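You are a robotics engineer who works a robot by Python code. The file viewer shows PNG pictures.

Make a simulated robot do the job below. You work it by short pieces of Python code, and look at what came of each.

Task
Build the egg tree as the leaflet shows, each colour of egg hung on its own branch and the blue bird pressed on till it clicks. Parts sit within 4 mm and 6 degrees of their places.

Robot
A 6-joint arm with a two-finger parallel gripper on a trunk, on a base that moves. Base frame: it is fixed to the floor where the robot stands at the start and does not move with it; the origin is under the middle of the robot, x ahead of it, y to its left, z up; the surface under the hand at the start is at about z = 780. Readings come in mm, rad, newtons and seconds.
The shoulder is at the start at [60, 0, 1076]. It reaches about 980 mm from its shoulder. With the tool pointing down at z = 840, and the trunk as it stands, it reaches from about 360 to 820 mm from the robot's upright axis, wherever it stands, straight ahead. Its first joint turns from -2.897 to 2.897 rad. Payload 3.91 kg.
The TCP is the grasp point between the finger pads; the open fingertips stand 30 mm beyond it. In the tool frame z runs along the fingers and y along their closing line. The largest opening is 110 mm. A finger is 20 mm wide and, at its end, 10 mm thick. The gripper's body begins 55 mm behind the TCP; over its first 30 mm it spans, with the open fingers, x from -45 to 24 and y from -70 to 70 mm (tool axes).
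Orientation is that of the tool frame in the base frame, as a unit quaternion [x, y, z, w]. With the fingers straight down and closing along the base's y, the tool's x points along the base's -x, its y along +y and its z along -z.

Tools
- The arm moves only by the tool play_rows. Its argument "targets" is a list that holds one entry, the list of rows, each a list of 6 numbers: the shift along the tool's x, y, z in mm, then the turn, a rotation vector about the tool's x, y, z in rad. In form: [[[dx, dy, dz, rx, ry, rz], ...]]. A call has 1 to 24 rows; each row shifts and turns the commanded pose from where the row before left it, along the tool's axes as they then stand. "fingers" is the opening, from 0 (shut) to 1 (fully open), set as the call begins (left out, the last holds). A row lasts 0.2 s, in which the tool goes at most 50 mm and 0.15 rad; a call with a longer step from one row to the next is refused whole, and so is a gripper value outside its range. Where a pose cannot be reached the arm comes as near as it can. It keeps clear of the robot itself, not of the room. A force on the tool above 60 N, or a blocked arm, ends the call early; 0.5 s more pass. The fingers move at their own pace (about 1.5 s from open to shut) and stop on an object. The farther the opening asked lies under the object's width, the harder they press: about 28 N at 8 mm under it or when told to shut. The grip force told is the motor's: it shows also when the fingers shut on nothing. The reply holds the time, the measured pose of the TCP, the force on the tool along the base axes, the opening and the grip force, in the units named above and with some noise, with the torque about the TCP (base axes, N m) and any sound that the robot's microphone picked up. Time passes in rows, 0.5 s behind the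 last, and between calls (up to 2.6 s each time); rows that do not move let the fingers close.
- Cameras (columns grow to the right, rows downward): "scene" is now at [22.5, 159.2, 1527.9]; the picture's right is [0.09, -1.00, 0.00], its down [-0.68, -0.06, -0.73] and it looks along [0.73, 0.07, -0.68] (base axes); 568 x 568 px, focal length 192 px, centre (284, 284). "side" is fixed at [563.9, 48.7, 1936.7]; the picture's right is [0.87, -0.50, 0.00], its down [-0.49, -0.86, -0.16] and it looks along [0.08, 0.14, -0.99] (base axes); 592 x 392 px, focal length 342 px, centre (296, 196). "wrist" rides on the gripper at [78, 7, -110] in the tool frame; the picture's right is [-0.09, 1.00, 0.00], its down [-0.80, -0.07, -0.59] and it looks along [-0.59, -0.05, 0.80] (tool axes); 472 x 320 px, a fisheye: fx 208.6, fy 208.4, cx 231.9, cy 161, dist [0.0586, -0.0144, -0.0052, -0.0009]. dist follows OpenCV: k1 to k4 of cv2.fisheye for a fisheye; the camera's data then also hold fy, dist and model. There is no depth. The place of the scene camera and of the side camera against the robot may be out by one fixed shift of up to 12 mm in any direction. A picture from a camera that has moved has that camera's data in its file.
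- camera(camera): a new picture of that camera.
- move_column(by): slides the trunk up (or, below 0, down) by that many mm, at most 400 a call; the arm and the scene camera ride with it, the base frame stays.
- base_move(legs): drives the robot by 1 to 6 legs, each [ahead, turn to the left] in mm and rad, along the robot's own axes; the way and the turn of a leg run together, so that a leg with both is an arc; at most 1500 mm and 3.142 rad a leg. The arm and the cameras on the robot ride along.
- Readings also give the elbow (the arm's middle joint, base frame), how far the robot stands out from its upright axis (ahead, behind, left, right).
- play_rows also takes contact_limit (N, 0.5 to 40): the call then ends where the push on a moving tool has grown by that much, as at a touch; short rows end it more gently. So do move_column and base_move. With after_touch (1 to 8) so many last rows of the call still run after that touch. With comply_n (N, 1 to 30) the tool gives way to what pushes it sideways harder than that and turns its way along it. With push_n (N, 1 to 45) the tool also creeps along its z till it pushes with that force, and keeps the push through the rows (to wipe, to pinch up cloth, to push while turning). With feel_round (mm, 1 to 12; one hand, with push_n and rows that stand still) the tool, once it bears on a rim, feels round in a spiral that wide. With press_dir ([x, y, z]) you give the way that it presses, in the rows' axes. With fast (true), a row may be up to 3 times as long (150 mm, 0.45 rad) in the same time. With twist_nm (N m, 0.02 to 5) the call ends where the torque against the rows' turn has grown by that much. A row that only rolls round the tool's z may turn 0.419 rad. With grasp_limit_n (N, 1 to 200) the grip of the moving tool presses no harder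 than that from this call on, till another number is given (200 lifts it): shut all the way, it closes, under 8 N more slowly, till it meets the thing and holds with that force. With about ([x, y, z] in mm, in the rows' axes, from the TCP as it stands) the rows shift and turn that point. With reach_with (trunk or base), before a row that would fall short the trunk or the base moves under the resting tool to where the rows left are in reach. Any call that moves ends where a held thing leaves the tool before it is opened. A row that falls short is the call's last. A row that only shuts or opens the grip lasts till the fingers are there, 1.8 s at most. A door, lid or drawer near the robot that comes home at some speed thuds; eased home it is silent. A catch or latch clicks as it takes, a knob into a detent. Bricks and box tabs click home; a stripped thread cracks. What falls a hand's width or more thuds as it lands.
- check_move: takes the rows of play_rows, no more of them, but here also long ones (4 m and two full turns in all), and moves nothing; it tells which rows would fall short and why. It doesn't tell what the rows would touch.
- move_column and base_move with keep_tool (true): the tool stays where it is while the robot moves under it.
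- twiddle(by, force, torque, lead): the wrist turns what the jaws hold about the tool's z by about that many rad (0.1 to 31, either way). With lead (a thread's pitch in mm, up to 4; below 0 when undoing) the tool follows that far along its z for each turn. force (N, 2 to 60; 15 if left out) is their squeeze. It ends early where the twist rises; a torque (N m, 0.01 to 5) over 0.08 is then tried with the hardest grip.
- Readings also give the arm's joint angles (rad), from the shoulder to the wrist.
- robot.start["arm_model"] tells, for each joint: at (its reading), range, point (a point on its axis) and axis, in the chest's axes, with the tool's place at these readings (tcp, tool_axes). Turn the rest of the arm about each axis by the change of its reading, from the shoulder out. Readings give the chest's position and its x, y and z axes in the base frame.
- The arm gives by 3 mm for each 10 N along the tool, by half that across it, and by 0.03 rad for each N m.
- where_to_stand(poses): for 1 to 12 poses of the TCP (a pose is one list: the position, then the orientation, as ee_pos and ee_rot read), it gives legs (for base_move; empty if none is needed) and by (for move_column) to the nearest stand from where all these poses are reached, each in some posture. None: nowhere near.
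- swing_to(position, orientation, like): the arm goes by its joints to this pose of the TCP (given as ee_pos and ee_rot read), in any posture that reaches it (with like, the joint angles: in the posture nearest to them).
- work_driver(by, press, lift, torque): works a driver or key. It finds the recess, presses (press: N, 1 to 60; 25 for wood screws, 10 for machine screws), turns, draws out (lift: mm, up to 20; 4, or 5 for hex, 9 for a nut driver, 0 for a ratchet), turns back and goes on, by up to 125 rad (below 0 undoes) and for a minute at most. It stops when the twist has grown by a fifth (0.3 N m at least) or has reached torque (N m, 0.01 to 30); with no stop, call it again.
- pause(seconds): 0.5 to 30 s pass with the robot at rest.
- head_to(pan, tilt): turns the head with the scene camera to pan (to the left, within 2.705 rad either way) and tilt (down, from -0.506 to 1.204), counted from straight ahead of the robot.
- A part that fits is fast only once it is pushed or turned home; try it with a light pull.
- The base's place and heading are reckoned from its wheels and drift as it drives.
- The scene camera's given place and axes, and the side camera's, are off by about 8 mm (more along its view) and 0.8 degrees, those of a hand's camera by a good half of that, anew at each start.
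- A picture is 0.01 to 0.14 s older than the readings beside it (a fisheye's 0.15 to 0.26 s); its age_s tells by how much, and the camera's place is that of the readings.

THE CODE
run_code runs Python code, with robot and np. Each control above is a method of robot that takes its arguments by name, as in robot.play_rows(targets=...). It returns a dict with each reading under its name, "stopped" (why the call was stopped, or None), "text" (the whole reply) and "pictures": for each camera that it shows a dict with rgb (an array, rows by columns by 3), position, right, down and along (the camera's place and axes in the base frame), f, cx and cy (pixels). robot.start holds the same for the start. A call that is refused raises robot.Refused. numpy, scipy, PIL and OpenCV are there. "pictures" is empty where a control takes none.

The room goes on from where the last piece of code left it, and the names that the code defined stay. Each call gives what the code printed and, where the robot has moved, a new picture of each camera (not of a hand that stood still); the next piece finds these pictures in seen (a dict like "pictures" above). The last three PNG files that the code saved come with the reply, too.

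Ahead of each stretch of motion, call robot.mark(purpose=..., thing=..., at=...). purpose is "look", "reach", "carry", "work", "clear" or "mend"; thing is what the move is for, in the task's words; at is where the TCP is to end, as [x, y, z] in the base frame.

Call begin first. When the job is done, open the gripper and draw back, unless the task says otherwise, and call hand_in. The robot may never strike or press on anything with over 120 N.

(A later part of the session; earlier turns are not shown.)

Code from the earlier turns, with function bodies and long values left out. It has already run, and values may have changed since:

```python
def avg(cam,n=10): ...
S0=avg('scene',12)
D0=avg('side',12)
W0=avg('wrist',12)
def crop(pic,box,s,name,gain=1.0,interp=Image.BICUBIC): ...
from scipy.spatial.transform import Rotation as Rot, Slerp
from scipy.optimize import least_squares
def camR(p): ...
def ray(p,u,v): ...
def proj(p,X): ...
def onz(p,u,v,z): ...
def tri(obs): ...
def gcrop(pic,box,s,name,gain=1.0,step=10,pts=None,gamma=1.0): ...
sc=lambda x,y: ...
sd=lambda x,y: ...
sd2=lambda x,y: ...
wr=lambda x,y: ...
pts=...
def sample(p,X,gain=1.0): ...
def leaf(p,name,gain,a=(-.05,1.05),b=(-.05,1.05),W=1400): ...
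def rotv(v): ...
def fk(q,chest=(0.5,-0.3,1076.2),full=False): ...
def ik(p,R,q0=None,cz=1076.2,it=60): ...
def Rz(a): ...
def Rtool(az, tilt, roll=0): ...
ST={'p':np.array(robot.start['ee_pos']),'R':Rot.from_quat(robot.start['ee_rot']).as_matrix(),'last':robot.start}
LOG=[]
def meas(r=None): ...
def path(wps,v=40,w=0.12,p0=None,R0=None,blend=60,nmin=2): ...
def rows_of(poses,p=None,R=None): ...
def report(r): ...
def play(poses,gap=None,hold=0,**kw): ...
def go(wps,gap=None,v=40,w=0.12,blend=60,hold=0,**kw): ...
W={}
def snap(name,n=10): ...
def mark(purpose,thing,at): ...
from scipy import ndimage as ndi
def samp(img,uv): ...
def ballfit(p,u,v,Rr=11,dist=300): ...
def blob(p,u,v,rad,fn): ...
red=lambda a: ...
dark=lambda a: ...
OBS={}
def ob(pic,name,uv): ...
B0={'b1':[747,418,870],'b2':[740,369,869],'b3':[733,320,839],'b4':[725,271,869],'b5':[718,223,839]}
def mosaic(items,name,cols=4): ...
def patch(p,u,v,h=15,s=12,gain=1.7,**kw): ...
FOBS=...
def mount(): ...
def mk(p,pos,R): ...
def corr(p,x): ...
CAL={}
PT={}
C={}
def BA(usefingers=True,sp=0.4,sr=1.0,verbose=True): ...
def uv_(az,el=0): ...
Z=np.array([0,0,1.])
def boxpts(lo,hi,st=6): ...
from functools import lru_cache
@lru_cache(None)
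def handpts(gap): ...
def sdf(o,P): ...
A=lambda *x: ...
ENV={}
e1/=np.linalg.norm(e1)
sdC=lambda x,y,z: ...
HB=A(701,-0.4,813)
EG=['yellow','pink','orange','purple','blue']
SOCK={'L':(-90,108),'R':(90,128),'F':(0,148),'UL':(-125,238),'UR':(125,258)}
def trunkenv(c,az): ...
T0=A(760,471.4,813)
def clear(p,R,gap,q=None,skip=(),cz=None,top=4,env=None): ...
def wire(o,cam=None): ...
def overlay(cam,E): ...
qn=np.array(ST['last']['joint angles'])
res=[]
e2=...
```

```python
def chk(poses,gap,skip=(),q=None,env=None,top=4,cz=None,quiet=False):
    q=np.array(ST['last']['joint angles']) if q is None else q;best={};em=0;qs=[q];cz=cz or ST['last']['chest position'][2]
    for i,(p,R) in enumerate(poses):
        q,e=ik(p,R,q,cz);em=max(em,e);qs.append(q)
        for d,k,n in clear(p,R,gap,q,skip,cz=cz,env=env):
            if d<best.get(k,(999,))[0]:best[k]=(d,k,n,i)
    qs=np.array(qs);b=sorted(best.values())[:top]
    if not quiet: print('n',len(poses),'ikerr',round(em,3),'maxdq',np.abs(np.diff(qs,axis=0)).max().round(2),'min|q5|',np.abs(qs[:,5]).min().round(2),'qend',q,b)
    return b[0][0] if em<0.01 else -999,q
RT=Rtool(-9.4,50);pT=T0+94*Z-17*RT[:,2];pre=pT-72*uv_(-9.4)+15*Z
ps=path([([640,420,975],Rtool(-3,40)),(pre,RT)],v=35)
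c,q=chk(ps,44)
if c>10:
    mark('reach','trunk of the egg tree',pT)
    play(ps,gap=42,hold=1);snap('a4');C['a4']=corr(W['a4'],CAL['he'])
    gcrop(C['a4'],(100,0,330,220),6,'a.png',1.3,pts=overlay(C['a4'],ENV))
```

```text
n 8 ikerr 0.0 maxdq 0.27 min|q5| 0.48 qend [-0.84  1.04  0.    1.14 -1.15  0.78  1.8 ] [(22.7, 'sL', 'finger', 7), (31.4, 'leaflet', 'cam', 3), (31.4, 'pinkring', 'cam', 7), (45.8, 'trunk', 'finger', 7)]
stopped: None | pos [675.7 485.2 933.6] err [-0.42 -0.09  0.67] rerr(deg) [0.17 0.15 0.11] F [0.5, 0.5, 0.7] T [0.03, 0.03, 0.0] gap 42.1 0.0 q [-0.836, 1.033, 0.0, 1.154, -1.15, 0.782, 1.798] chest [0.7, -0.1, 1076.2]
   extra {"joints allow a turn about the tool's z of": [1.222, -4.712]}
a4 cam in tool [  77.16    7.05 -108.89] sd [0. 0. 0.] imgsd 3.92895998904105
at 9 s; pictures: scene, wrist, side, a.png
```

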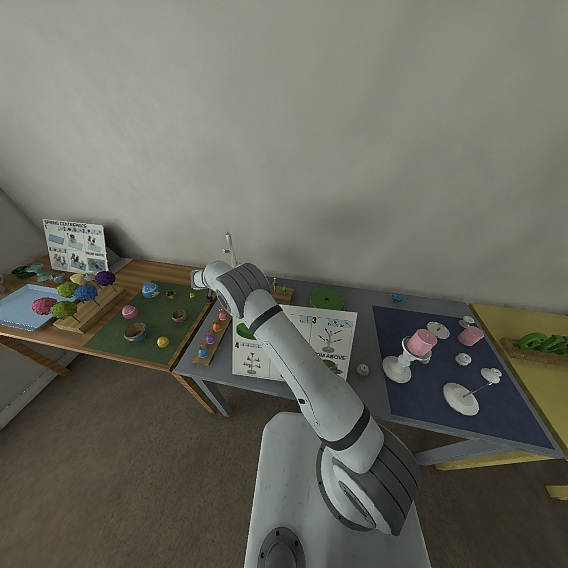

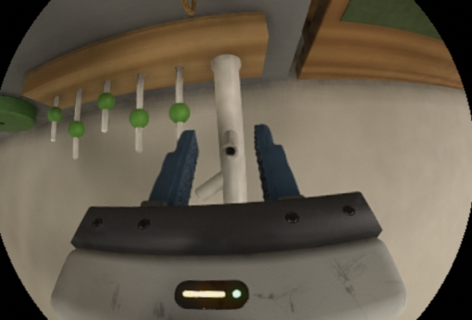

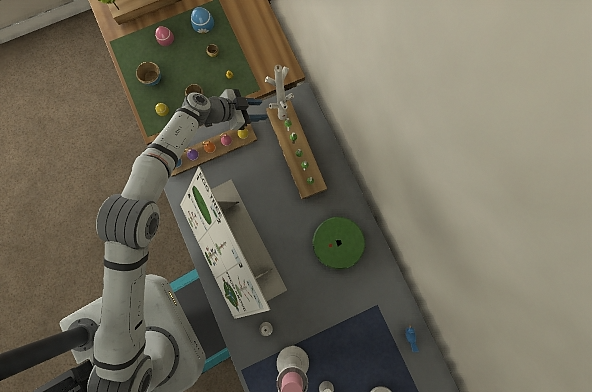

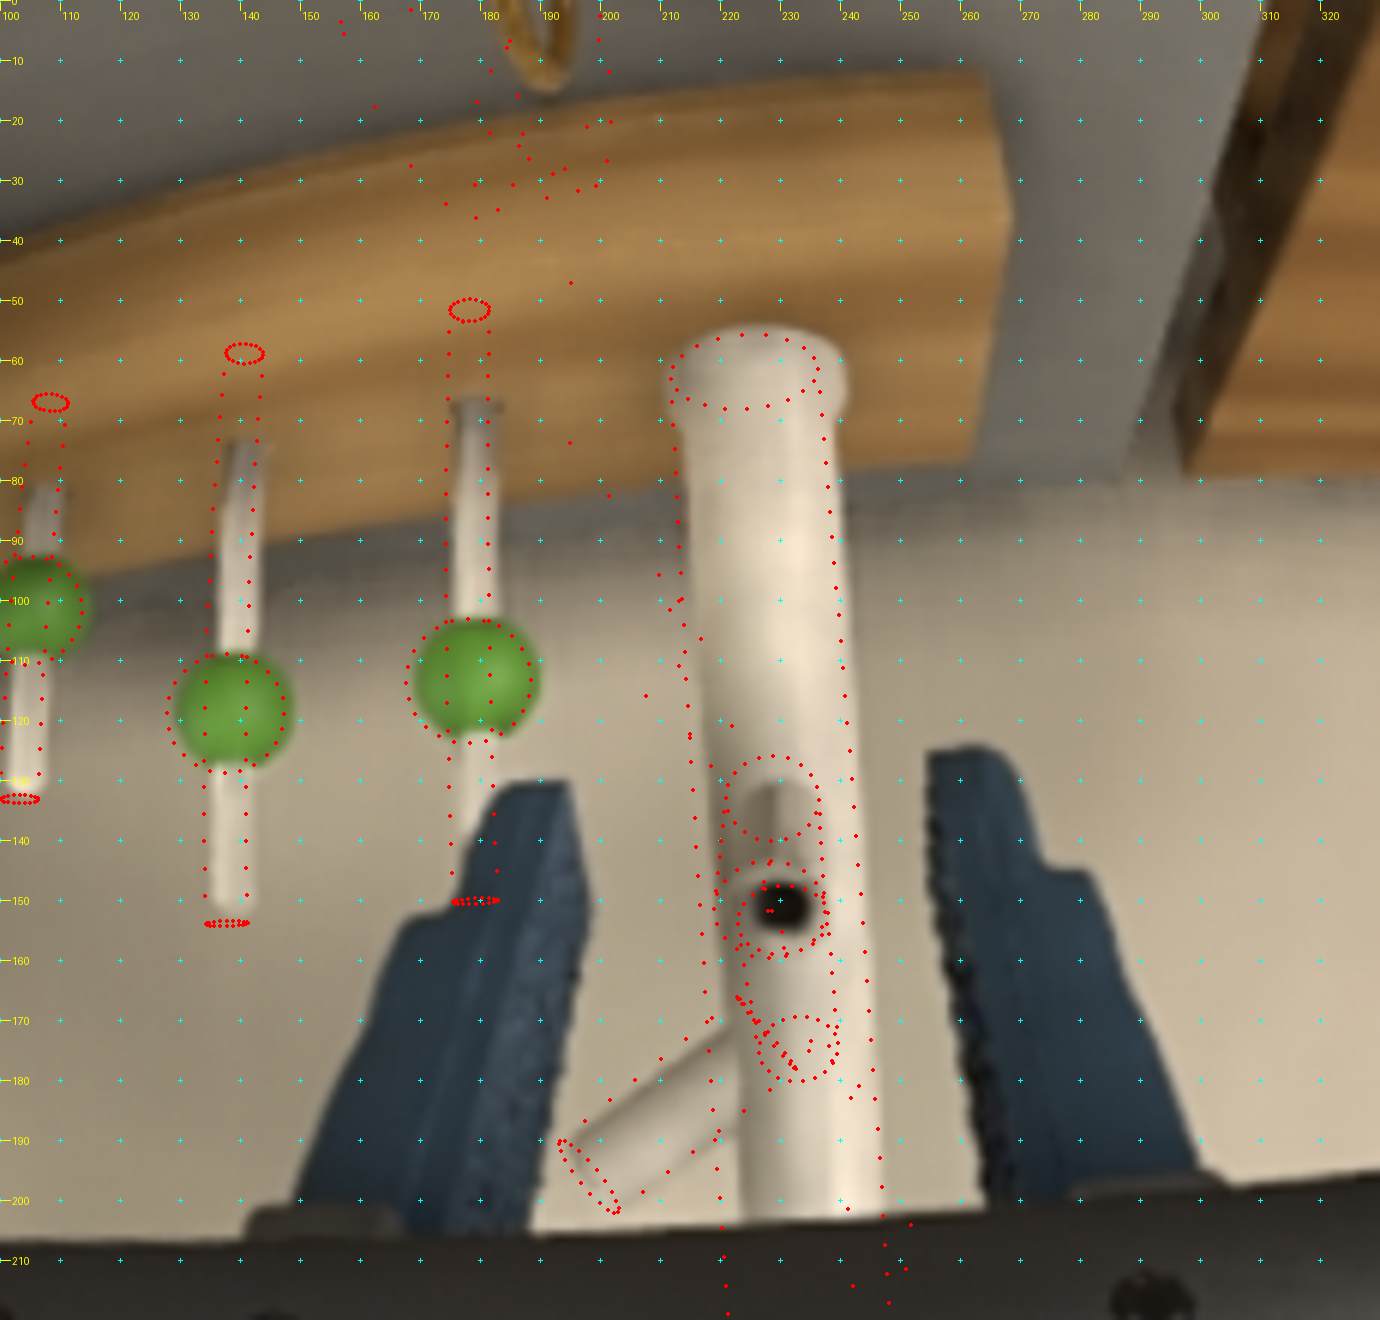

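```python
def addballs(pic,keys):
    c=corr(W[pic],CAL['he'])
    for k in keys:
        try:
            uv,R_,n=ballfit(W[pic],*proj(c,PT[k]),11,np.linalg.norm(c['position']-PT[k]));print(pic,k,uv-proj(c,PT[k]),round(R_,2),n)
            if n>=30: ob(pic,k,uv)
        except Exception as e: print(k,'fail',e)
addballs('a4',B0);ob('a4','sL',blob(W['a4'],230.2,151,6,dark));ob('a4','sF',(198.7,195.3))
BA()
def sil(cam,a,b,ra,rb,n):
    u=(b-a)/np.linalg.norm(b-a);out=[]
    t=np.linspace(0,1,n)[:,None];c=a+(b-a)*t;r=ra+(rb-ra)*t;v=cam['position']-c;v=v-np.outer(v@u,u);D=np.linalg.norm(v,axis=1,keepdims=True);v=v/D;e=np.cross(u,v)
    s=np.clip(r/D,0,.99)
    N=np.r_[e*np.sqrt(1-s*s)+v*s,-e*np.sqrt(1-s*s)+v*s];return np.r_[c,c]+N*np.r_[r,r],N
def circ(c,u,r,n=16):
    e=np.cross(u,[0.3,0.5,0.81]);e/=np.linalg.norm(e);f=np.cross(u,e);t=np.linspace(0,2*np.pi,n,endpoint=False)[:,None];N=np.cos(t)*e+np.sin(t)*f
    return c+r*N,N,np.cross(u,N)
def silT(cam,a,b,ra,rb,n):
    P,N=sil(cam,a,b,ra,rb,n);return P,N,np.tile((b-a)/np.linalg.norm(b-a),(len(P),1))
def visible(cam,P,E,eps=0.7):
    ok=np.ones(len(P),bool);d=cam['position']-P;L=np.linalg.norm(d,axis=1,keepdims=True);d=d/L
    ts=np.r_[np.arange(2,60,2.),np.arange(60,330,4.)];Q=(P[:,None]+d[:,None]*np.minimum(ts[None,:,None],L[:,None]-5)).reshape(-1,3)
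    E=list(E)
    if 'tp' in cam:
        g=cam['gap']/2
        for c,h in [((0,g+5,17),(12,7,15)),((0,-g-5,17),(12,7,15)),((0,g+9,-25),(12,11,33)),((0,-g-9,-25),(12,11,33)),((-10,0,-85),(37,68,32))]:
            E.append(('box',cam['tp']+cam['tR']@c,cam['tR'],np.array(h)))
    for o in E: ok&=(sdf(o,Q).reshape(len(P),-1).min(1)>-eps)
    uv=proj(cam,P);H,Wd=cam['rgb'].shape[:2]
    ok&=(uv[:,0]>3)&(uv[:,0]<Wd-3)&(uv[:,1]>3)&(uv[:,1]<H-3)
    if 'tp' in cam: ok&=np.hypot(uv[:,0]-232,uv[:,1]-161)<235
    return ok
def edgefit(model,x0,sig,cams,occl,rng=(3,2,1.5,1.5),thr=2.5,verbose=True,sigpx=0.5):
    x=np.array(x0,float);x0=x.copy();sig=np.array(sig,float)
    for rg in rng:
        M=[]
        for cam in cams:
            P,N,T=model(x,cam);ok=visible(cam,P,occl(x,cam));uv=proj(cam,P);t=proj(cam,P+0.1*T)-uv;t/=np.linalg.norm(t,axis=1,keepdims=True);n=np.c_[-t[:,1],t[:,0]]
            s=np.arange(-rg,rg+.01,.125);img=cam['rgb']
            if 'spl' not in cam: cam['spl']=[ndi.spline_filter(img[...,k]) for k in range(3)]
            def sm(q): return np.stack([ndi.map_coordinates(c,[q[...,1]-.5,q[...,0]-.5],order=3,prefilter=False,mode='mirror') for c in cam['spl']],-1)
            q=uv[:,None]+n[:,None]*s[None,:,None]
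            g=np.linalg.norm(sum(sm(q+.6*n[:,None]+k*t[:,None])-sm(q-.6*n[:,None]+k*t[:,None]) for k in(-.8,0,.8))/3,axis=-1)
            k=g.argmax(1);ok&=(k>0)&(k<len(s)-1)&(g.max(1)>thr)
            M.append((ok,(uv+n*s[k][:,None])[ok],n[ok],np.clip(g.max(1)[ok]/12,0.2,1)))
        def res(x):
            return np.concatenate([((proj(c,model(x,c)[0][m[0]])-m[1])*m[2]).sum(1)*m[3]/sigpx for c,m in zip(cams,M)]+[(x-x0)/sig])
        so=least_squares(res,x,loss='cauchy',f_scale=1.2,x_scale=np.minimum(sig,1));x=so.x
    sd_=np.sqrt(np.abs(np.diag(np.linalg.pinv(so.jac.T@so.jac))))
    if verbose: print('fit',x,'\n sd',sd_,'n',[int(m[0].sum()) for m in M],'med px',np.median(np.abs(so.fun[:-len(x)])).round(2)*sigpx)
    return x
def cat(L): return [np.concatenate([a[i] for a in L]) for i in range(3)]
# x: cx,cy,cz,yaw,tiltx,tilty,r0,r1,rs,rm,el,upaz,hL,hR,hF,hUL,hUR,rhole,elU,rmU
def tparts(x):
    R=rotv(np.radians([x[4],x[5],0]));c=x[:3];u=R@Z;S={}
    for k,a,h in zip(SOCK,(-90,90,0,-x[11],x[11]),x[12:17]):
        up=k[0]=='U';S[k]=(c+R@((x[9]+up*x[19])*uv_(x[3]+a)+h*Z),R@uv_(x[3]+a,x[10]+up*x[18]))
    return c,u,S
def tmodel(x,cam):
    c,u,S=tparts(x);w='tp' in cam;L=[silT(cam,c+20*u,c+300*u,x[6],x[7],40 if w else 20)]
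    for k,(m,d) in S.items():
        L+=[silT(cam,m-26*d,m-2*d,x[8],x[8],8 if w else 3),circ(m,d,x[8],16 if w else 6)]
        P,N,T=circ(m,d,x[17],14);v=cam['position']-m
        if not w or v@d/np.linalg.norm(v)<0.4: P=P*0+c+100*u
        L.append((P,N,T))
    return cat(L)
def tenv(x):
    c,u,S=tparts(x);E={'trunk':('cyl',c,c+160*u,x[6]-.3),'trunk2':('cyl',c,c+306*u,x[7]+.5),'peg':('cyl',c+306*u,c+321*u,4)}
    for k,(m,d) in S.items():E['s'+k]=('cyl',m-40*d,m,x[8])
    return E
def toccl(x,cam):
    c,u,S=tparts(x);E=[('cyl',c,c+h*u,x[6]+(x[7]-x[6])*(h-20)/280) for h in (80,160,240,306)]+[('cyl',m-40*d,m,x[8]) for m,d in S.values()]
    return E+[o for k,o in ENV.items() if k[0]=='b' and k[1].isdigit()]
def show(model,x,cam,occl,box,s,name=None,gain=1.3):
    P=model(x,cam)[0];return gcrop(cam,box,s,name,gain,pts=proj(cam,P[visible(cam,P,occl(x,cam))]))
xt=[760,472.5,813,-97,0,0,14,11.5,7.5,36.7,35,125,108,128,148,238,258,4.3,0,0]
sg=[3,3,.01,4,1,1,1,1,1,2,4,4,2,2,2,3,3,.5,3,2]
xt=edgefit(tmodel,xt,sg,[C[k] for k in('a2','a3','a4','side')],toccl)
mosaic([show(tmodel,xt,C['a4'],toccl,(180,45,270,210),6),show(tmodel,xt,C['a3'],toccl,(320,85,415,255),6),show(tmodel,xt,C['side'],toccl,(260,60,300,125),14)],'a.png',3)
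```

```text
a4 b1 [ 1.37 -0.26] 11.3 60
a4 b2 [ 1.58 -0.27] 11.26 60
a4 b3 [ 1.38 -0.21] 11.32 60
a4 b4 [ 1.38 -0.42] 11.25 60
a4 b5 [ 1.09 -0.33] 11.4 60
hand-eye [ 3.   -3.82  2.7  -0.62  8.76 -2.06] +- [0.27 0.64 0.98 2.94 1.3  1.63]
a1 [-0.4   0.76  0.17 -1.   -1.33  0.97] rms 0.12 []
a2 [ 0.39 -0.43  0.02  0.53  0.86 -0.61] rms 0.11 []
a3 [-0.01  0.1   0.21 -0.18 -0.07 -0.01] rms 0.1 []
a4 [-0.16  0.06 -0.33 -0.04 -0.45 -0.27] rms 0.14 []
scene [ 3.14 -3.66 -6.65  0.3   0.15 -0.81] rms 0.13 []
side [-2.91 -1.92 -3.51 -0.18  5.79  6.31] rms 0.11 []
start [ 0.17 -0.09 -0.07  0.32  1.02  0.14] rms 0.15 []
fingers [ 0.01 -0.04] [0.29 0.29] [-0.6  -0.41  0.4 ] cam in tool [  77.99   10.5  -104.77]
LBL [303.45 380.98 784.64] [1.96 2.11 5.01]
LBR [286.21 -39.32 785.08] [1.93 1.82 4.89]
LTL [ 453.99  374.27 1042.64] [1.84 2.09 3.48]
LTR [ 434.64  -45.69 1043.52] [1.29 1.22 1.64]
b1 [752.48 418.19 869.92] [0.98 0.48 0.75]
b2 [744.87 368.64 869.84] [0.92 0.47 0.78]
b3 [737.43 319.34 840.02] [0.93 0.48 0.84]
b4 [729.48 269.92 870.21] [0.86 0.45 0.85]
b5 [722.04 220.18 840.29] [0.87 0.46 0.92]
blue [365.35 512.94 809.99] [2.   2.56 4.93]
dot [672.     6.17 813.61] [0.89 0.53 1.29]
h1 [690.64 -10.91 812.6 ] [0.92 0.58 1.36]
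h2 [696.13  13.24 812.47] [0.92 0.54 1.32]
h3 [711.08   3.43 813.38] [0.94 0.56 1.36]
h4 [707.88  -8.58 813.64] [0.94 0.57 1.38]
mat [ 709.12 -238.8   780.67] [1.21 0.96 1.69]
orange [489.47 501.14 809.36] [2.05 2.49 4.89]
pegtop [ 760.19  472.78 1132.5 ] [2.45 2.31 3.38]
pink [550.21 493.51 812.5 ] [2.11 2.47 4.91]
purple [427.01 506.58 810.31] [2.01 2.5  4.86]
rackBR [760.53 172.92 813.39] [0.98 0.51 1.15]
sF [754.42 435.47 961.18] [0.96 0.53 0.74]
sL [724.7  478.67 920.64] [1.   0.5  0.68]
sR [797.38 465.76 941.92] [1.51 1.97 1.28]
sUL [ 732.81  497.94 1051.  ] [1.55 1.39 0.82]
tdot [758.58 457.76 841.81] [1.87 1.55 1.79]
trunktop [ 760.72  473.93 1119.71] [2.43 2.31 3.44]
yellow [611.42 486.45 813.16] [2.25 2.58 5.07]
fit [761.6  472.59 813.   -98.67  -0.09  -0.29  14.41  10.18   7.77  37.26  31.77 124.48 108.38 128.06 148.2  237.65 258.15   4.13  -1.88   0.87] 
 sd [0.27 0.22 0.01 0.28 0.13 0.12 0.14 0.32 0.08 0.16 0.52 1.51 0.16 0.31 0.22 2.02 2.08 0.12 3.25 0.95] n [123, 114, 90, 85] med px 0.24
at 9 s; pictures: a.png
```

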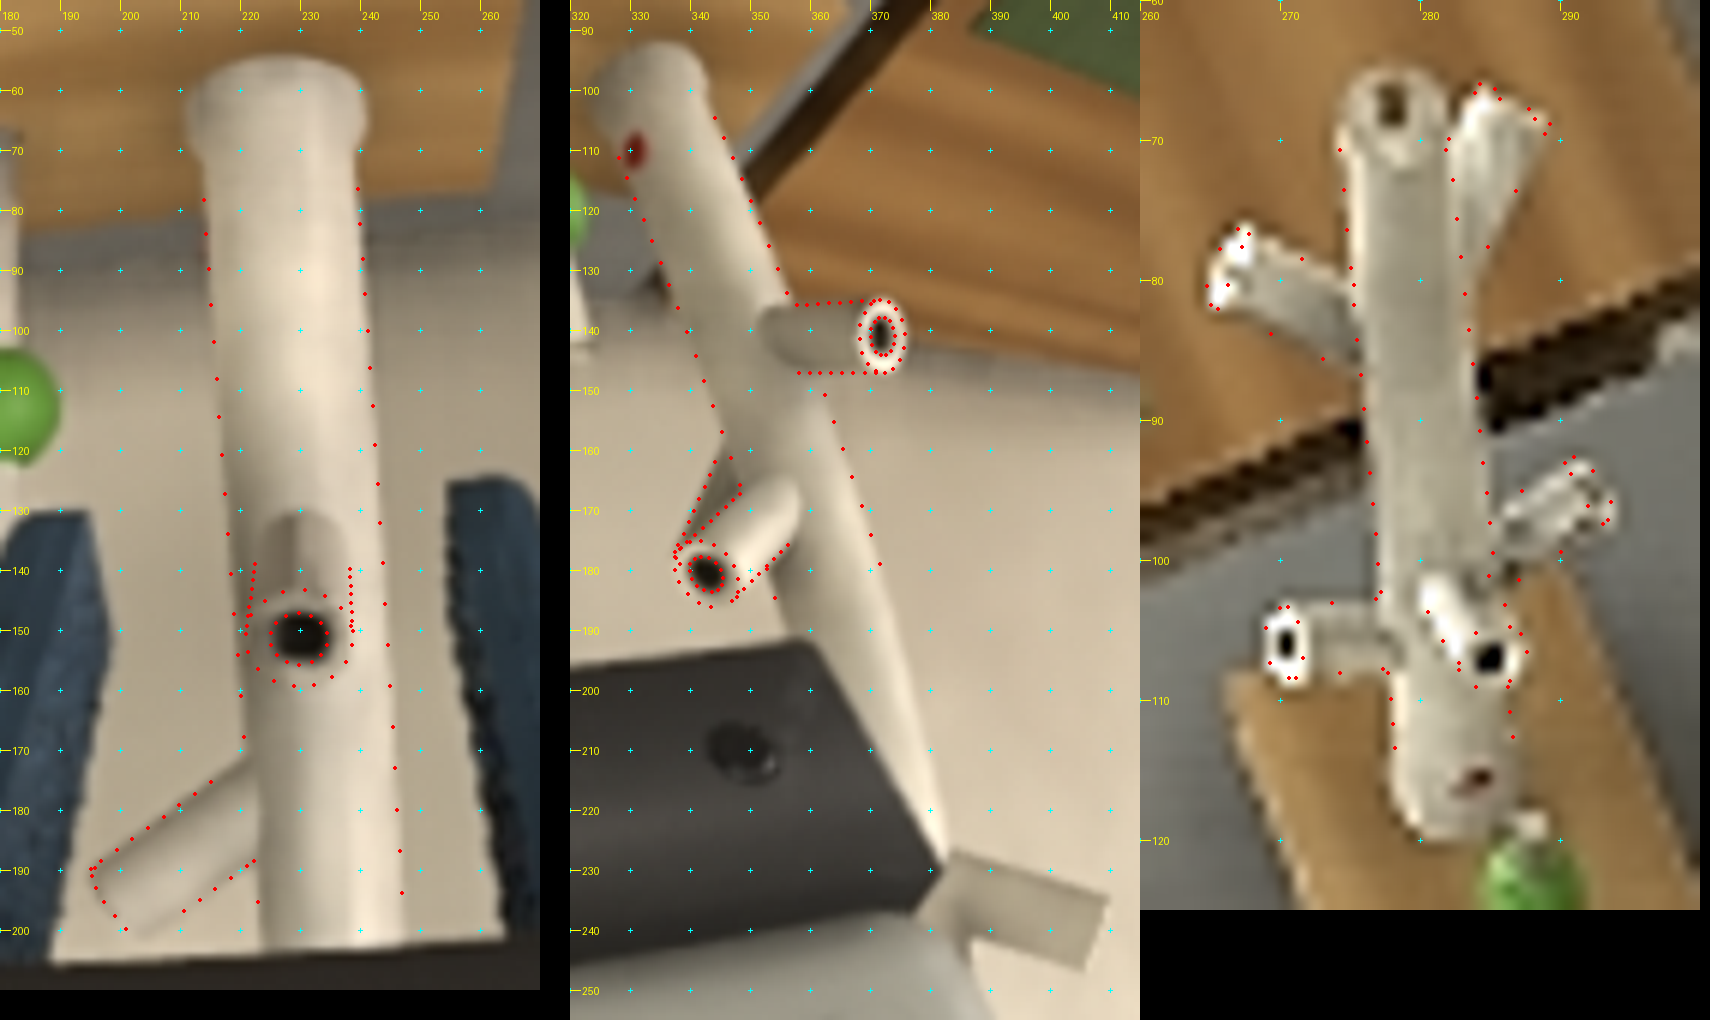

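```python
T0=A(761.3,472.7,813);ENV.update(tenv(xt))
RT=Rtool(-8.7,50);pT=T0+94*Z-17*RT[:,2]
ps=path([(pT,RT)],v=22);c,q=chk(ps,42,skip=('trunk','trunk2'))
if c>8:
    play(ps,hold=1);snap('a5');C['a5']=corr(W['a5'],CAL['he'])
    addballs('a5',B0)
    show(tmodel,xt,C['a5'],toccl,(130,0,330,210),6,'a.png')
```

```text
n 5 ikerr 0.0 maxdq 0.08 min|q5| 0.77 qend [-0.75  1.19  0.    0.87 -1.05  0.77  1.58] [(12.7, 'sL', 'finger', 1), (13.4, 'sR', 'finger', 4), (13.6, 'sF', 'finger', 4), (15.3, 'yellowring', 'cam', 4)]
stopped: None | pos [749.5 477.3 917.7] err [ 1.07  2.63 -0.23] rerr(deg) [ 0.03  0.26 -0.29] F [0.2, -0.6, 0.3] T [0.0, 0.04, 0.01] gap 42.1 0.0 q [-0.75, 1.197, 0.0, 0.853, -1.037, 0.773, 1.569] chest [0.6, -0.2, 1076.2]
   extra {"joints allow a turn about the tool's z of": [1.396, -4.538]}
a5 cam in tool [  77.81    6.31 -107.49] sd [0. 0. 0.] imgsd 3.874042375373347
a5 b1 [ 0.46 -1.94] 11.54 60
a5 b2 [-0.04 -1.69] 11.56 60
a5 b3 [-0.3  -1.74] 11.48 60
a5 b4 [-0.47 -1.44] 11.39 60
a5 b5 [-0.07 -1.86] 11.2 43
at 10 s; pictures: scene, wrist, side, a.png
```

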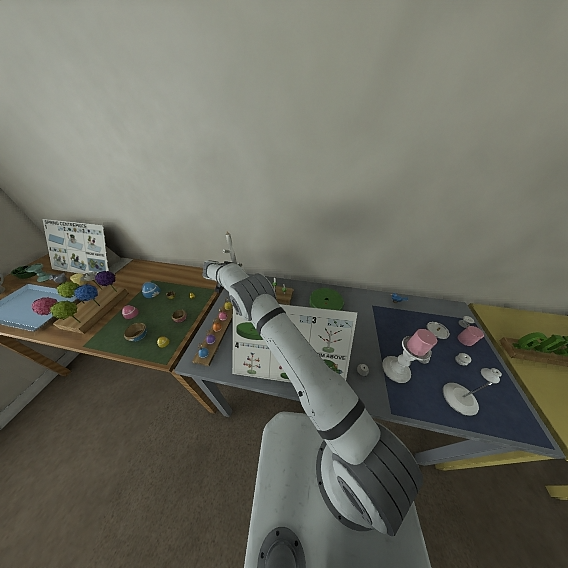

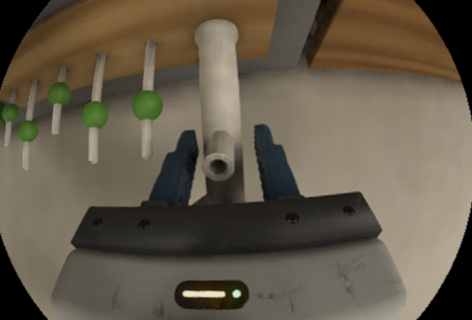

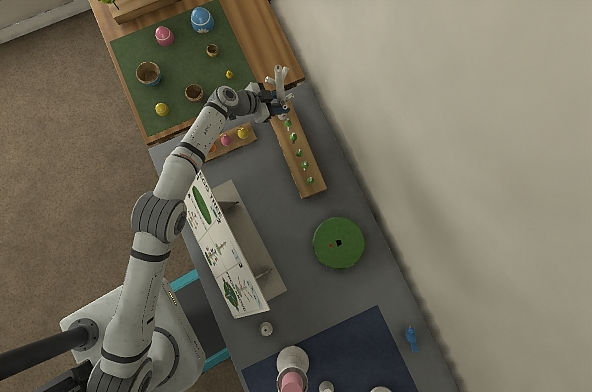

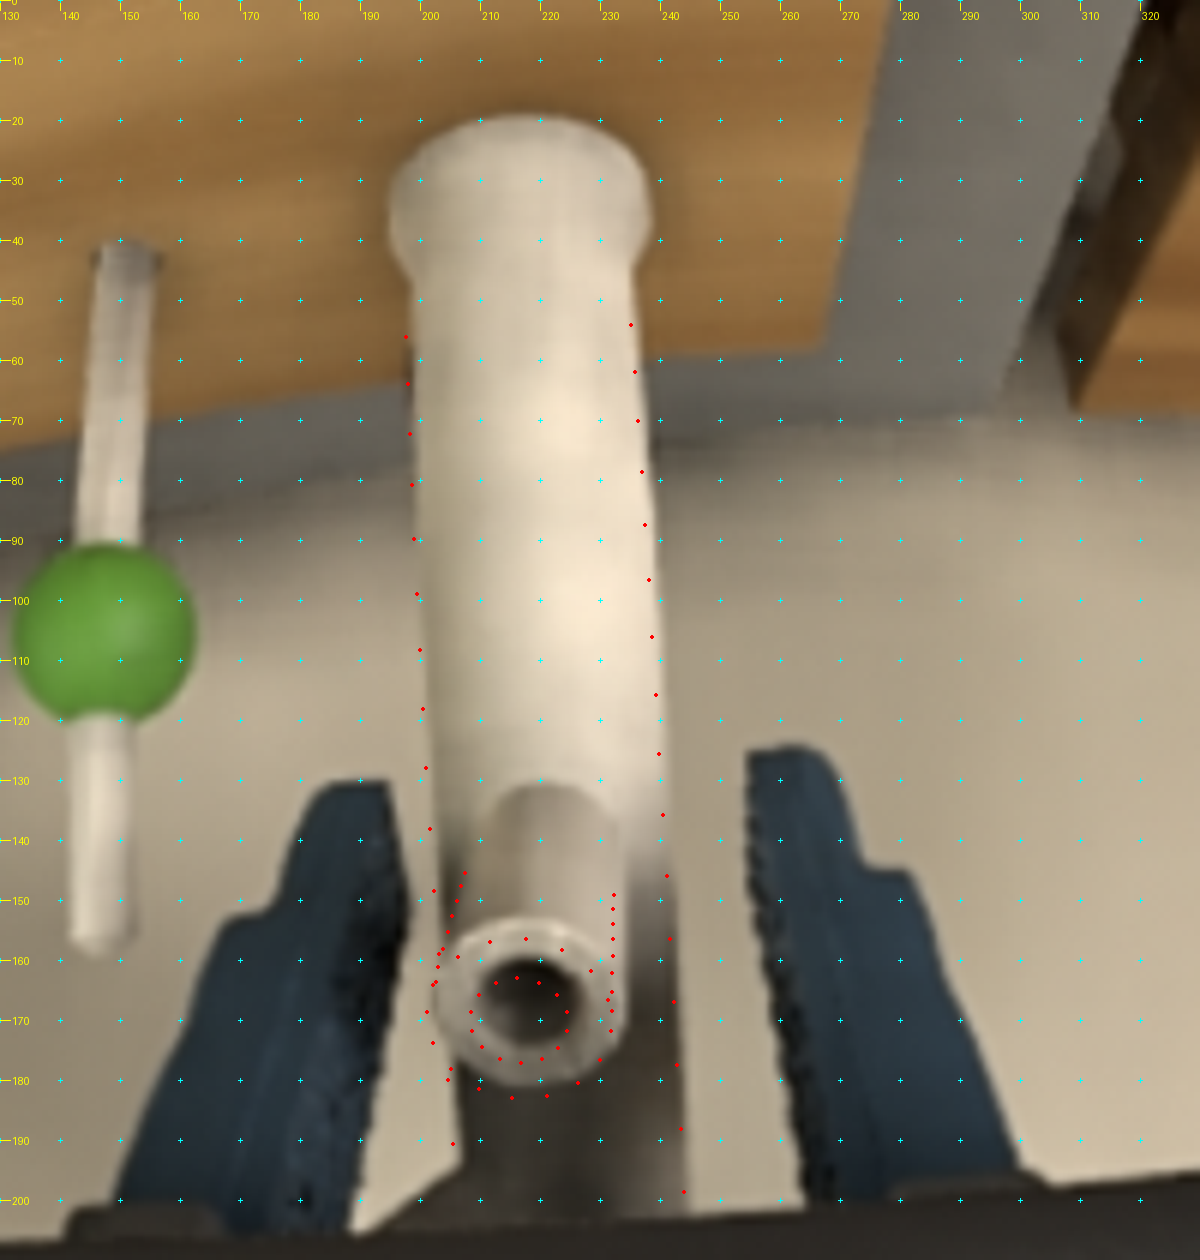

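```python
ob('a5','sL',(218.1,166.9))
BA(sp=0.6,sr=1.7,verbose=False)
def camtool(): return corr(mk(W0,*CAL['M']),CAL['he'])
def toolof(cam):
    ct=camtool();R=camR(cam)@camR(ct).T;return cam['position']-R@ct['position'],R
def camat(pic,p,R):
    ct=camtool();q=mk(pic,p+R@ct['position'],R@camR(ct));q['tp'],q['tR']=p,R;return q
xt=edgefit(tmodel,xt,sg,[C[k] for k in('a2','a3','a4','a5')],toccl)
p,R=toolof(C['a5']);c,u,S=tparts(xt);off=R.T@(c+94*u-p);print('tool',p,p-ST['p'],np.degrees(Rot.from_matrix(R@ST['R'].T).as_rotvec()),'trunk in tool',off,R.T@u)
for k in ['dot','h1','h2','h3','h4']:print(k,PT[k])
if abs(off[1])<4:
    p1=ST['p']+ST['R'][:,1]*off[1]*0.85
    r=play([(p1,RT)],gap=0,hold=5)
    snap('a6');C['a6']=corr(W['a6'],CAL['he']);addballs('a6',B0)
    show(tmodel,xt,C['a6'],toccl,(130,0,330,210),5,'a.png')
```

```text
hand-eye [ 2.97 -3.49  3.27  1.13  9.51 -2.16] +- [0.29 0.69 1.03 3.31 1.47 1.81]
fit [761.8  473.1  813.   -98.96  -0.04  -0.25  14.49   9.94   8.08  37.21  31.68 124.48 107.64 127.83 147.68 237.65 258.15   4.17  -1.88   0.87] 
 sd [0.3  0.15 0.01 0.16 0.1  0.15 0.11 0.31 0.06 0.16 0.48 4.   0.12 0.31 0.2  3.   3.   0.07 3.   2.  ] n [123, 114, 88, 72] med px 0.24
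tool [750.27 476.36 916.8 ] [ 1.84  1.69 -1.13] [ 0.02  0.19 -0.11] trunk in tool [ 0.07 -1.46 15.1 ] [-0.76 -0.   -0.65]
dot [672.32   6.26 812.8 ]
h1 [691.   -10.85 811.72]
h2 [696.48  13.34 811.6 ]
h3 [711.47   3.51 812.46]
h4 [708.27  -8.51 812.72]
stopped: None | pos [749.9 475.2 916.6] err [ 1.66  1.75 -1.33] rerr(deg) [ 0.03  0.26 -0.29] F [-0.4, 0.9, 0.4] T [-0.01, -0.01, 0.0] gap 25.0 27.4 q [-0.752, 1.194, 0.0, 0.859, -1.04, 0.771, 1.574] chest [0.7, -0.2, 1076.2]
   extra {'mean force': [0.17, -0.16, -0.04], "joints allow a turn about the tool's z of": [1.396, -4.538]}
a6 cam in tool [  76.84    5.88 -110.21] sd [0. 0. 0.] imgsd 4.441534504659587
a6 b1 [-2.41  1.71] 11.52 60
a6 b2 [-2.01  1.7 ] 11.44 60
a6 b3 [-1.7  1.4] 11.46 60
a6 b4 [-1.34  1.19] 11.27 60
a6 b5 [-1.08  0.75] 11.12 43
at 12 s; pictures: scene, wrist, side, a.png
```

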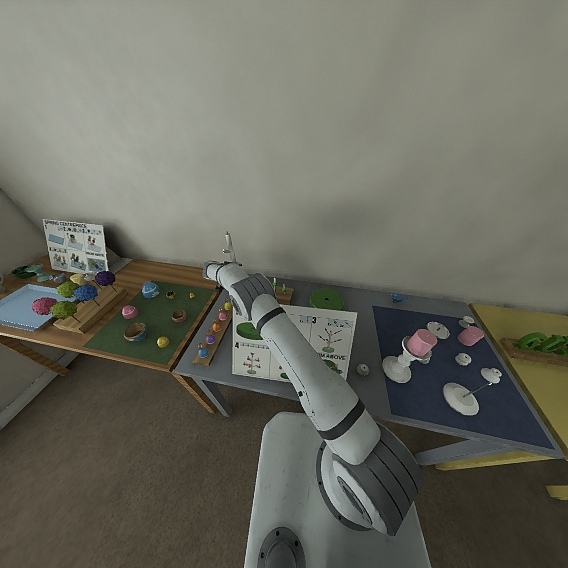

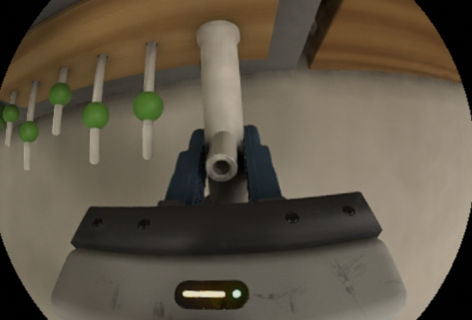

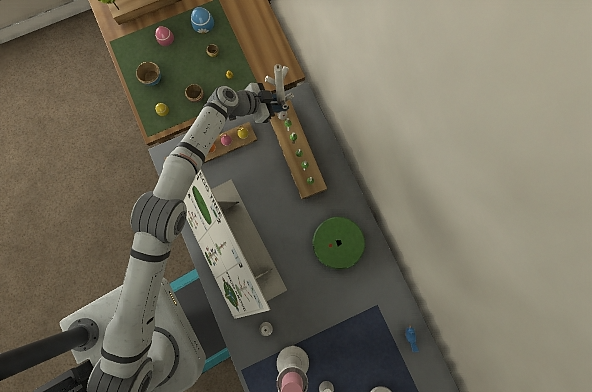

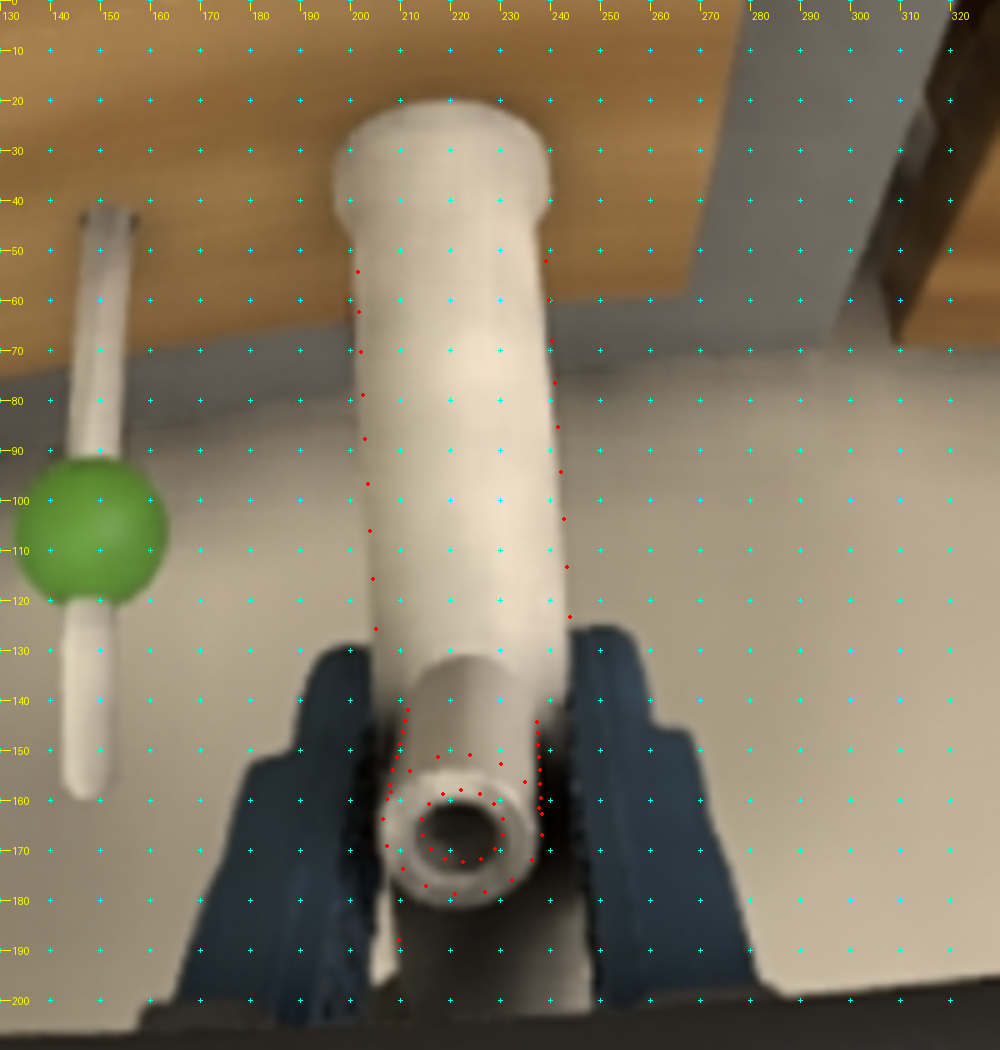

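```python
HB=A(701.6,-0.5,812.8);HAZ=167.1
dyaw=HAZ-360-(-98.8);RP=Rz(dyaw)@RT
def tpose(foot,az): R=Rtool(az,50);return (A(*foot)+94*Z-17*R[:,2],R)
p0=ST['p'].copy()
ps1=path([(p0+40*Z,RT)],v=14)
ps2=path([(p0+135*Z,RT),tpose((690,250,945),-55),tpose((680,55,868),-8.7+dyaw+4)],v=36,p0=p0+40*Z,R0=RT)
E={k:o for k,o in ENV.items() if k not in tenv(xt)}
c,q=chk(ps1+ps2,26,env=E)
pegpts=np.array([p+17*R[:,2]-125*Z for p,R in ps2[1:]]);print({k:round(sdf(o,pegpts).min()-17) for k,o in E.items() if sdf(o,pegpts).min()<70})
mark('carry','trunk of the egg tree',tpose(HB,-8.7+dyaw)[0])
r=play(ps1)
if not r['stopped'] and np.linalg.norm(r['wrist_force'])<4 and c>10:
    r=play(ps2,hold=2);snap('a7');C['a7']=corr(W['a7'],CAL['he'])
    gcrop(C['a7'],(90,0,330,200),6,'a.png',1.4,pts=proj(C['a7'],np.array([PT[k] for k in['dot','h1','h2','h3','h4','mat']])))
```

```text
n 23 ikerr 0.0 maxdq 0.1 min|q5| 0.77 qend [-0.33  0.97  0.    1.17 -0.74  1.53  2.3 ] [(20.0, 'yellowring', 'cam', 0), (23.4, 'b1', 'finger', 0), (29.5, 'b1ball', 'finger', 0), (53.2, 'pinkring', 'cam', 0)]
{'table': 41, 'rack': 33, 'base': 7, 'b1': -10, 'b1ball': 19, 'b2': -2, 'b2ball': 20, 'b3': 22, 'b3ball': 50, 'b4': 10, 'b4ball': 23, 'b5': 18, 'b5ball': 39}
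stopped: None | pos [747.3 473.7 958.4] err [-0.94  0.25  0.47] rerr(deg) [ 0.03  0.31 -0.28] F [0.5, 0.4, -1.1] T [-0.02, -0.04, 0.03] gap 24.4 28.2 q [-0.75, 1.133, 0.0, 0.871, -0.995, 0.798, 1.511] chest [0.6, -0.2, 1076.2]
   extra {"joints allow a turn about the tool's z of": [1.396, -4.538]}
stopped: None | pos [680.7  67.  969.6] err [-1.29 -0.87 -3.33] rerr(deg) [-0.06  0.17  0.13] F [0.1, -0.1, -0.1] T [0.0, -0.01, 0.0] gap 24.4 27.4 q [-0.332, 0.969, 0.0, 1.176, -0.747, 1.522, 2.3] chest [0.7, -0.3, 1076.2]
   extra {'mean force': [-0.28, 0.0, -1.16], "joints allow a turn about the tool's z of": [0.698, -5.236]}
a7 cam in tool [  77.38    8.13 -110.31] sd [0. 0. 0.] imgsd 2.761363284258308
at 17 s; pictures: scene, wrist, side, a.png
```

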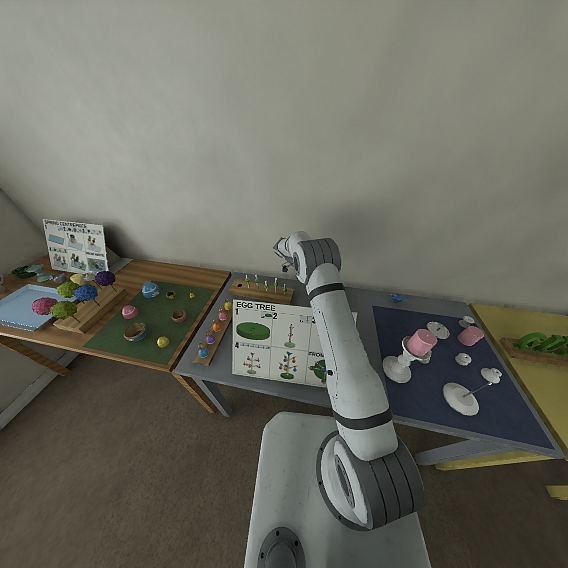

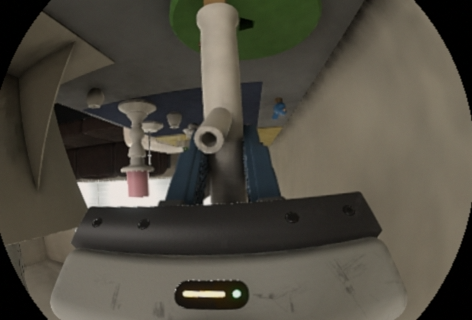

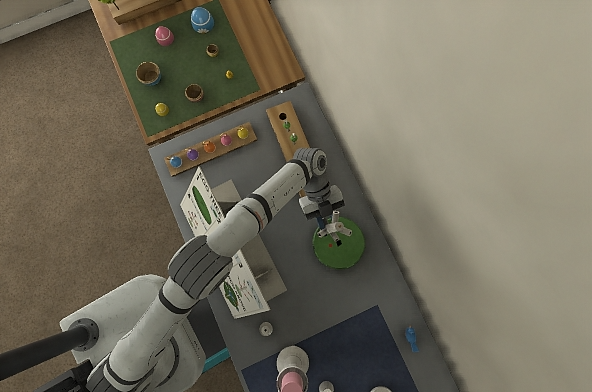

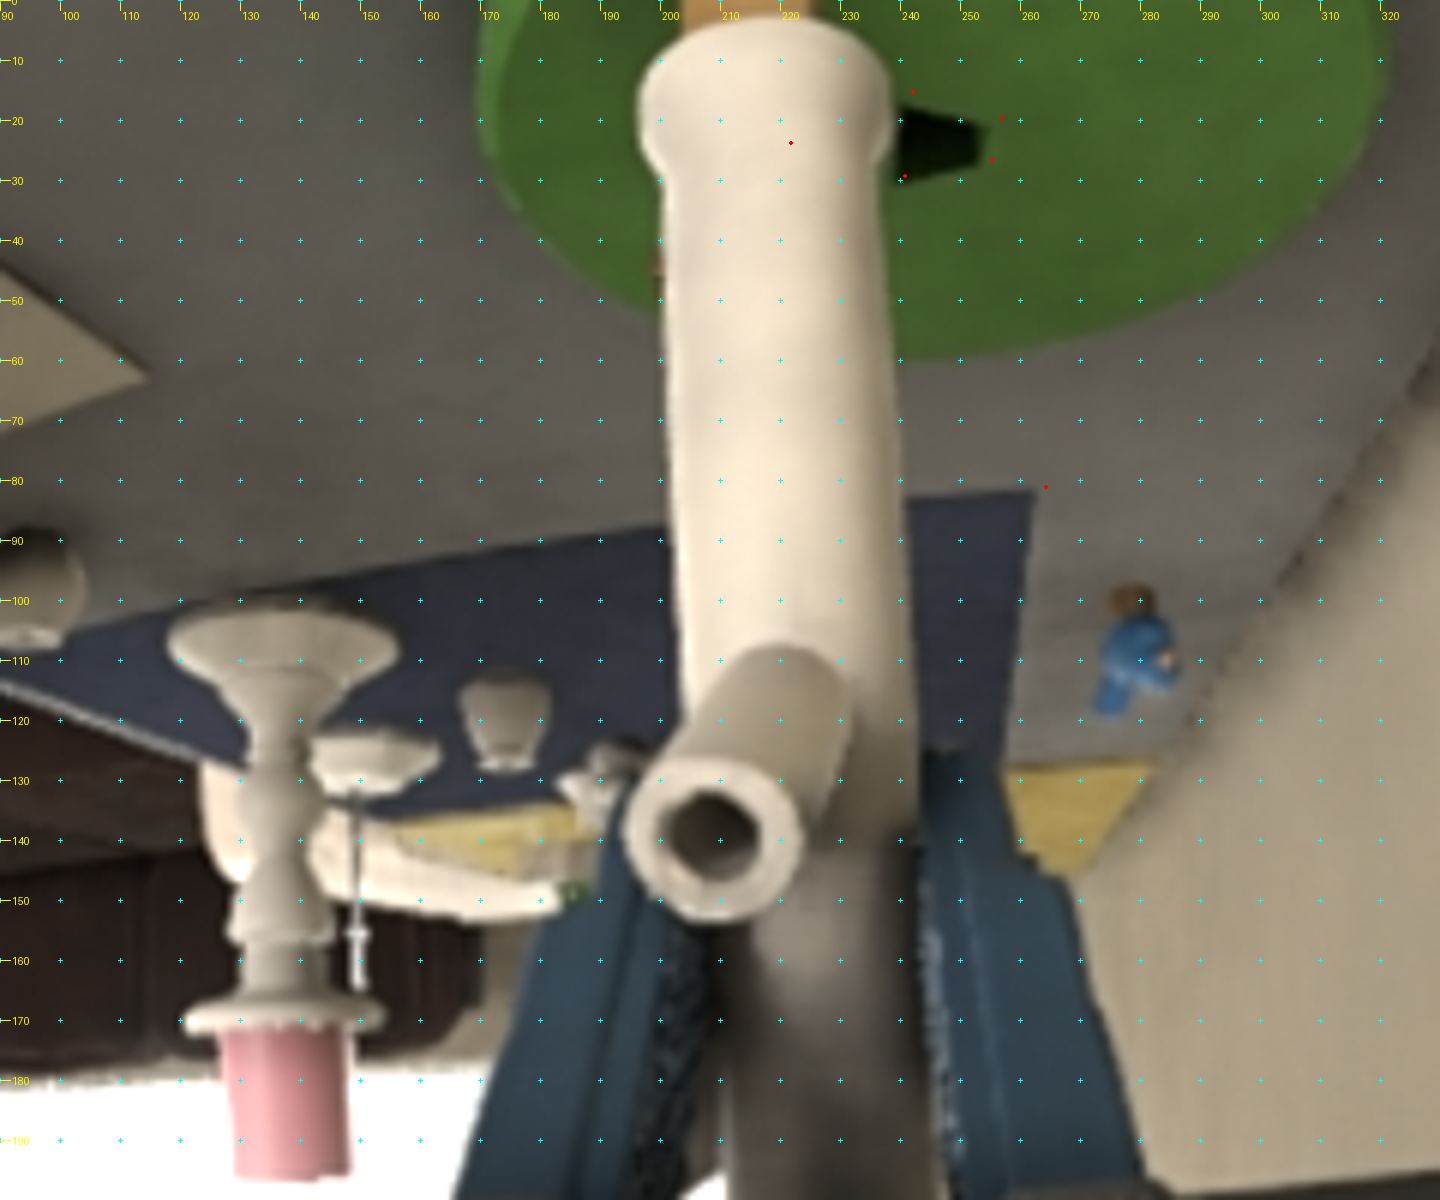

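```python
S2=avg('scene',8);D2=avg('side',8)
mosaic([gcrop(D0,(255,90,340,205),8,None,1.3),gcrop(D2,(255,90,340,205),8,None,1.3)],'a.png',2)
mosaic([gcrop(S0,(220,225,310,305),8,None,1.4),gcrop(S2,(220,225,310,305),8,None,1.4)],'b.png',2)
gcrop(D2,(295,190,375,275),12,'c.png',1.3)
for l in LOG[-2:]:print(l['text'])
```

```text
t: 13.1
ee_pos: [747.3, 473.7, 958.4]
ee_rot: [0.071, 0.905, -0.033, 0.419]
wrist_force: [0.5, 0.4, -1.1]
ft_torque: [-0.02, -0.04, 0.03]
finger_gap: 24.4
finger_force: 28.2
joint angles: [-0.75, 1.133, 0.0, 0.871, -0.995, 0.798, 1.511]
elbow: [334.5, 256.8, 1210.7]
joints allow a turn about the tool's z of: [1.396, -4.538]
trunk travel left (down, up): [-501.0, 109.0]
robot x, y, heading: [-0.3, 5.7, 0.0]
stands out: [781.0, 260.0, 550.0, 263.0]
chest position: [0.6, -0.2, 1076.2]
chest axes: [[1.0, 0.0, -0.0002], [0.0, 1.0, -0.0001], [0.0002, 0.0001, 1.0]]
head pan, tilt: [0.093, 0.749]
t: 17.3
ee_pos: [680.7, 67.0, 969.6]
ee_rot: [0.687, 0.591, -0.322, 0.275]
wrist_force: [0.1, -0.1, -0.1]
mean force: [-0.28, 0.0, -1.16]
ft_torque: [0.0, -0.01, 0.0]
finger_gap: 24.4
finger_force: 27.4
joint angles: [-0.332, 0.969, 0.0, 1.176, -0.747, 1.522, 2.3]
elbow: [389.4, 112.6, 1271.6]
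joints allow a turn about the tool's z of: [0.698, -5.236]
trunk travel left (down, up): [-501.0, 109.0]
robot x, y, heading: [-0.3, 5.7, 0.0]
stands out: [764.0, 260.0, 286.0, 263.0]
chest position: [0.7, -0.3, 1076.2]
chest axes: [[1.0, 0.0, -0.0002], [0.0, 1.0, 0.0], [0.0002, 0.0, 1.0]]
head pan, tilt: [0.093, 0.749]
at 17 s; pictures: a.png, b.png, c.png
```

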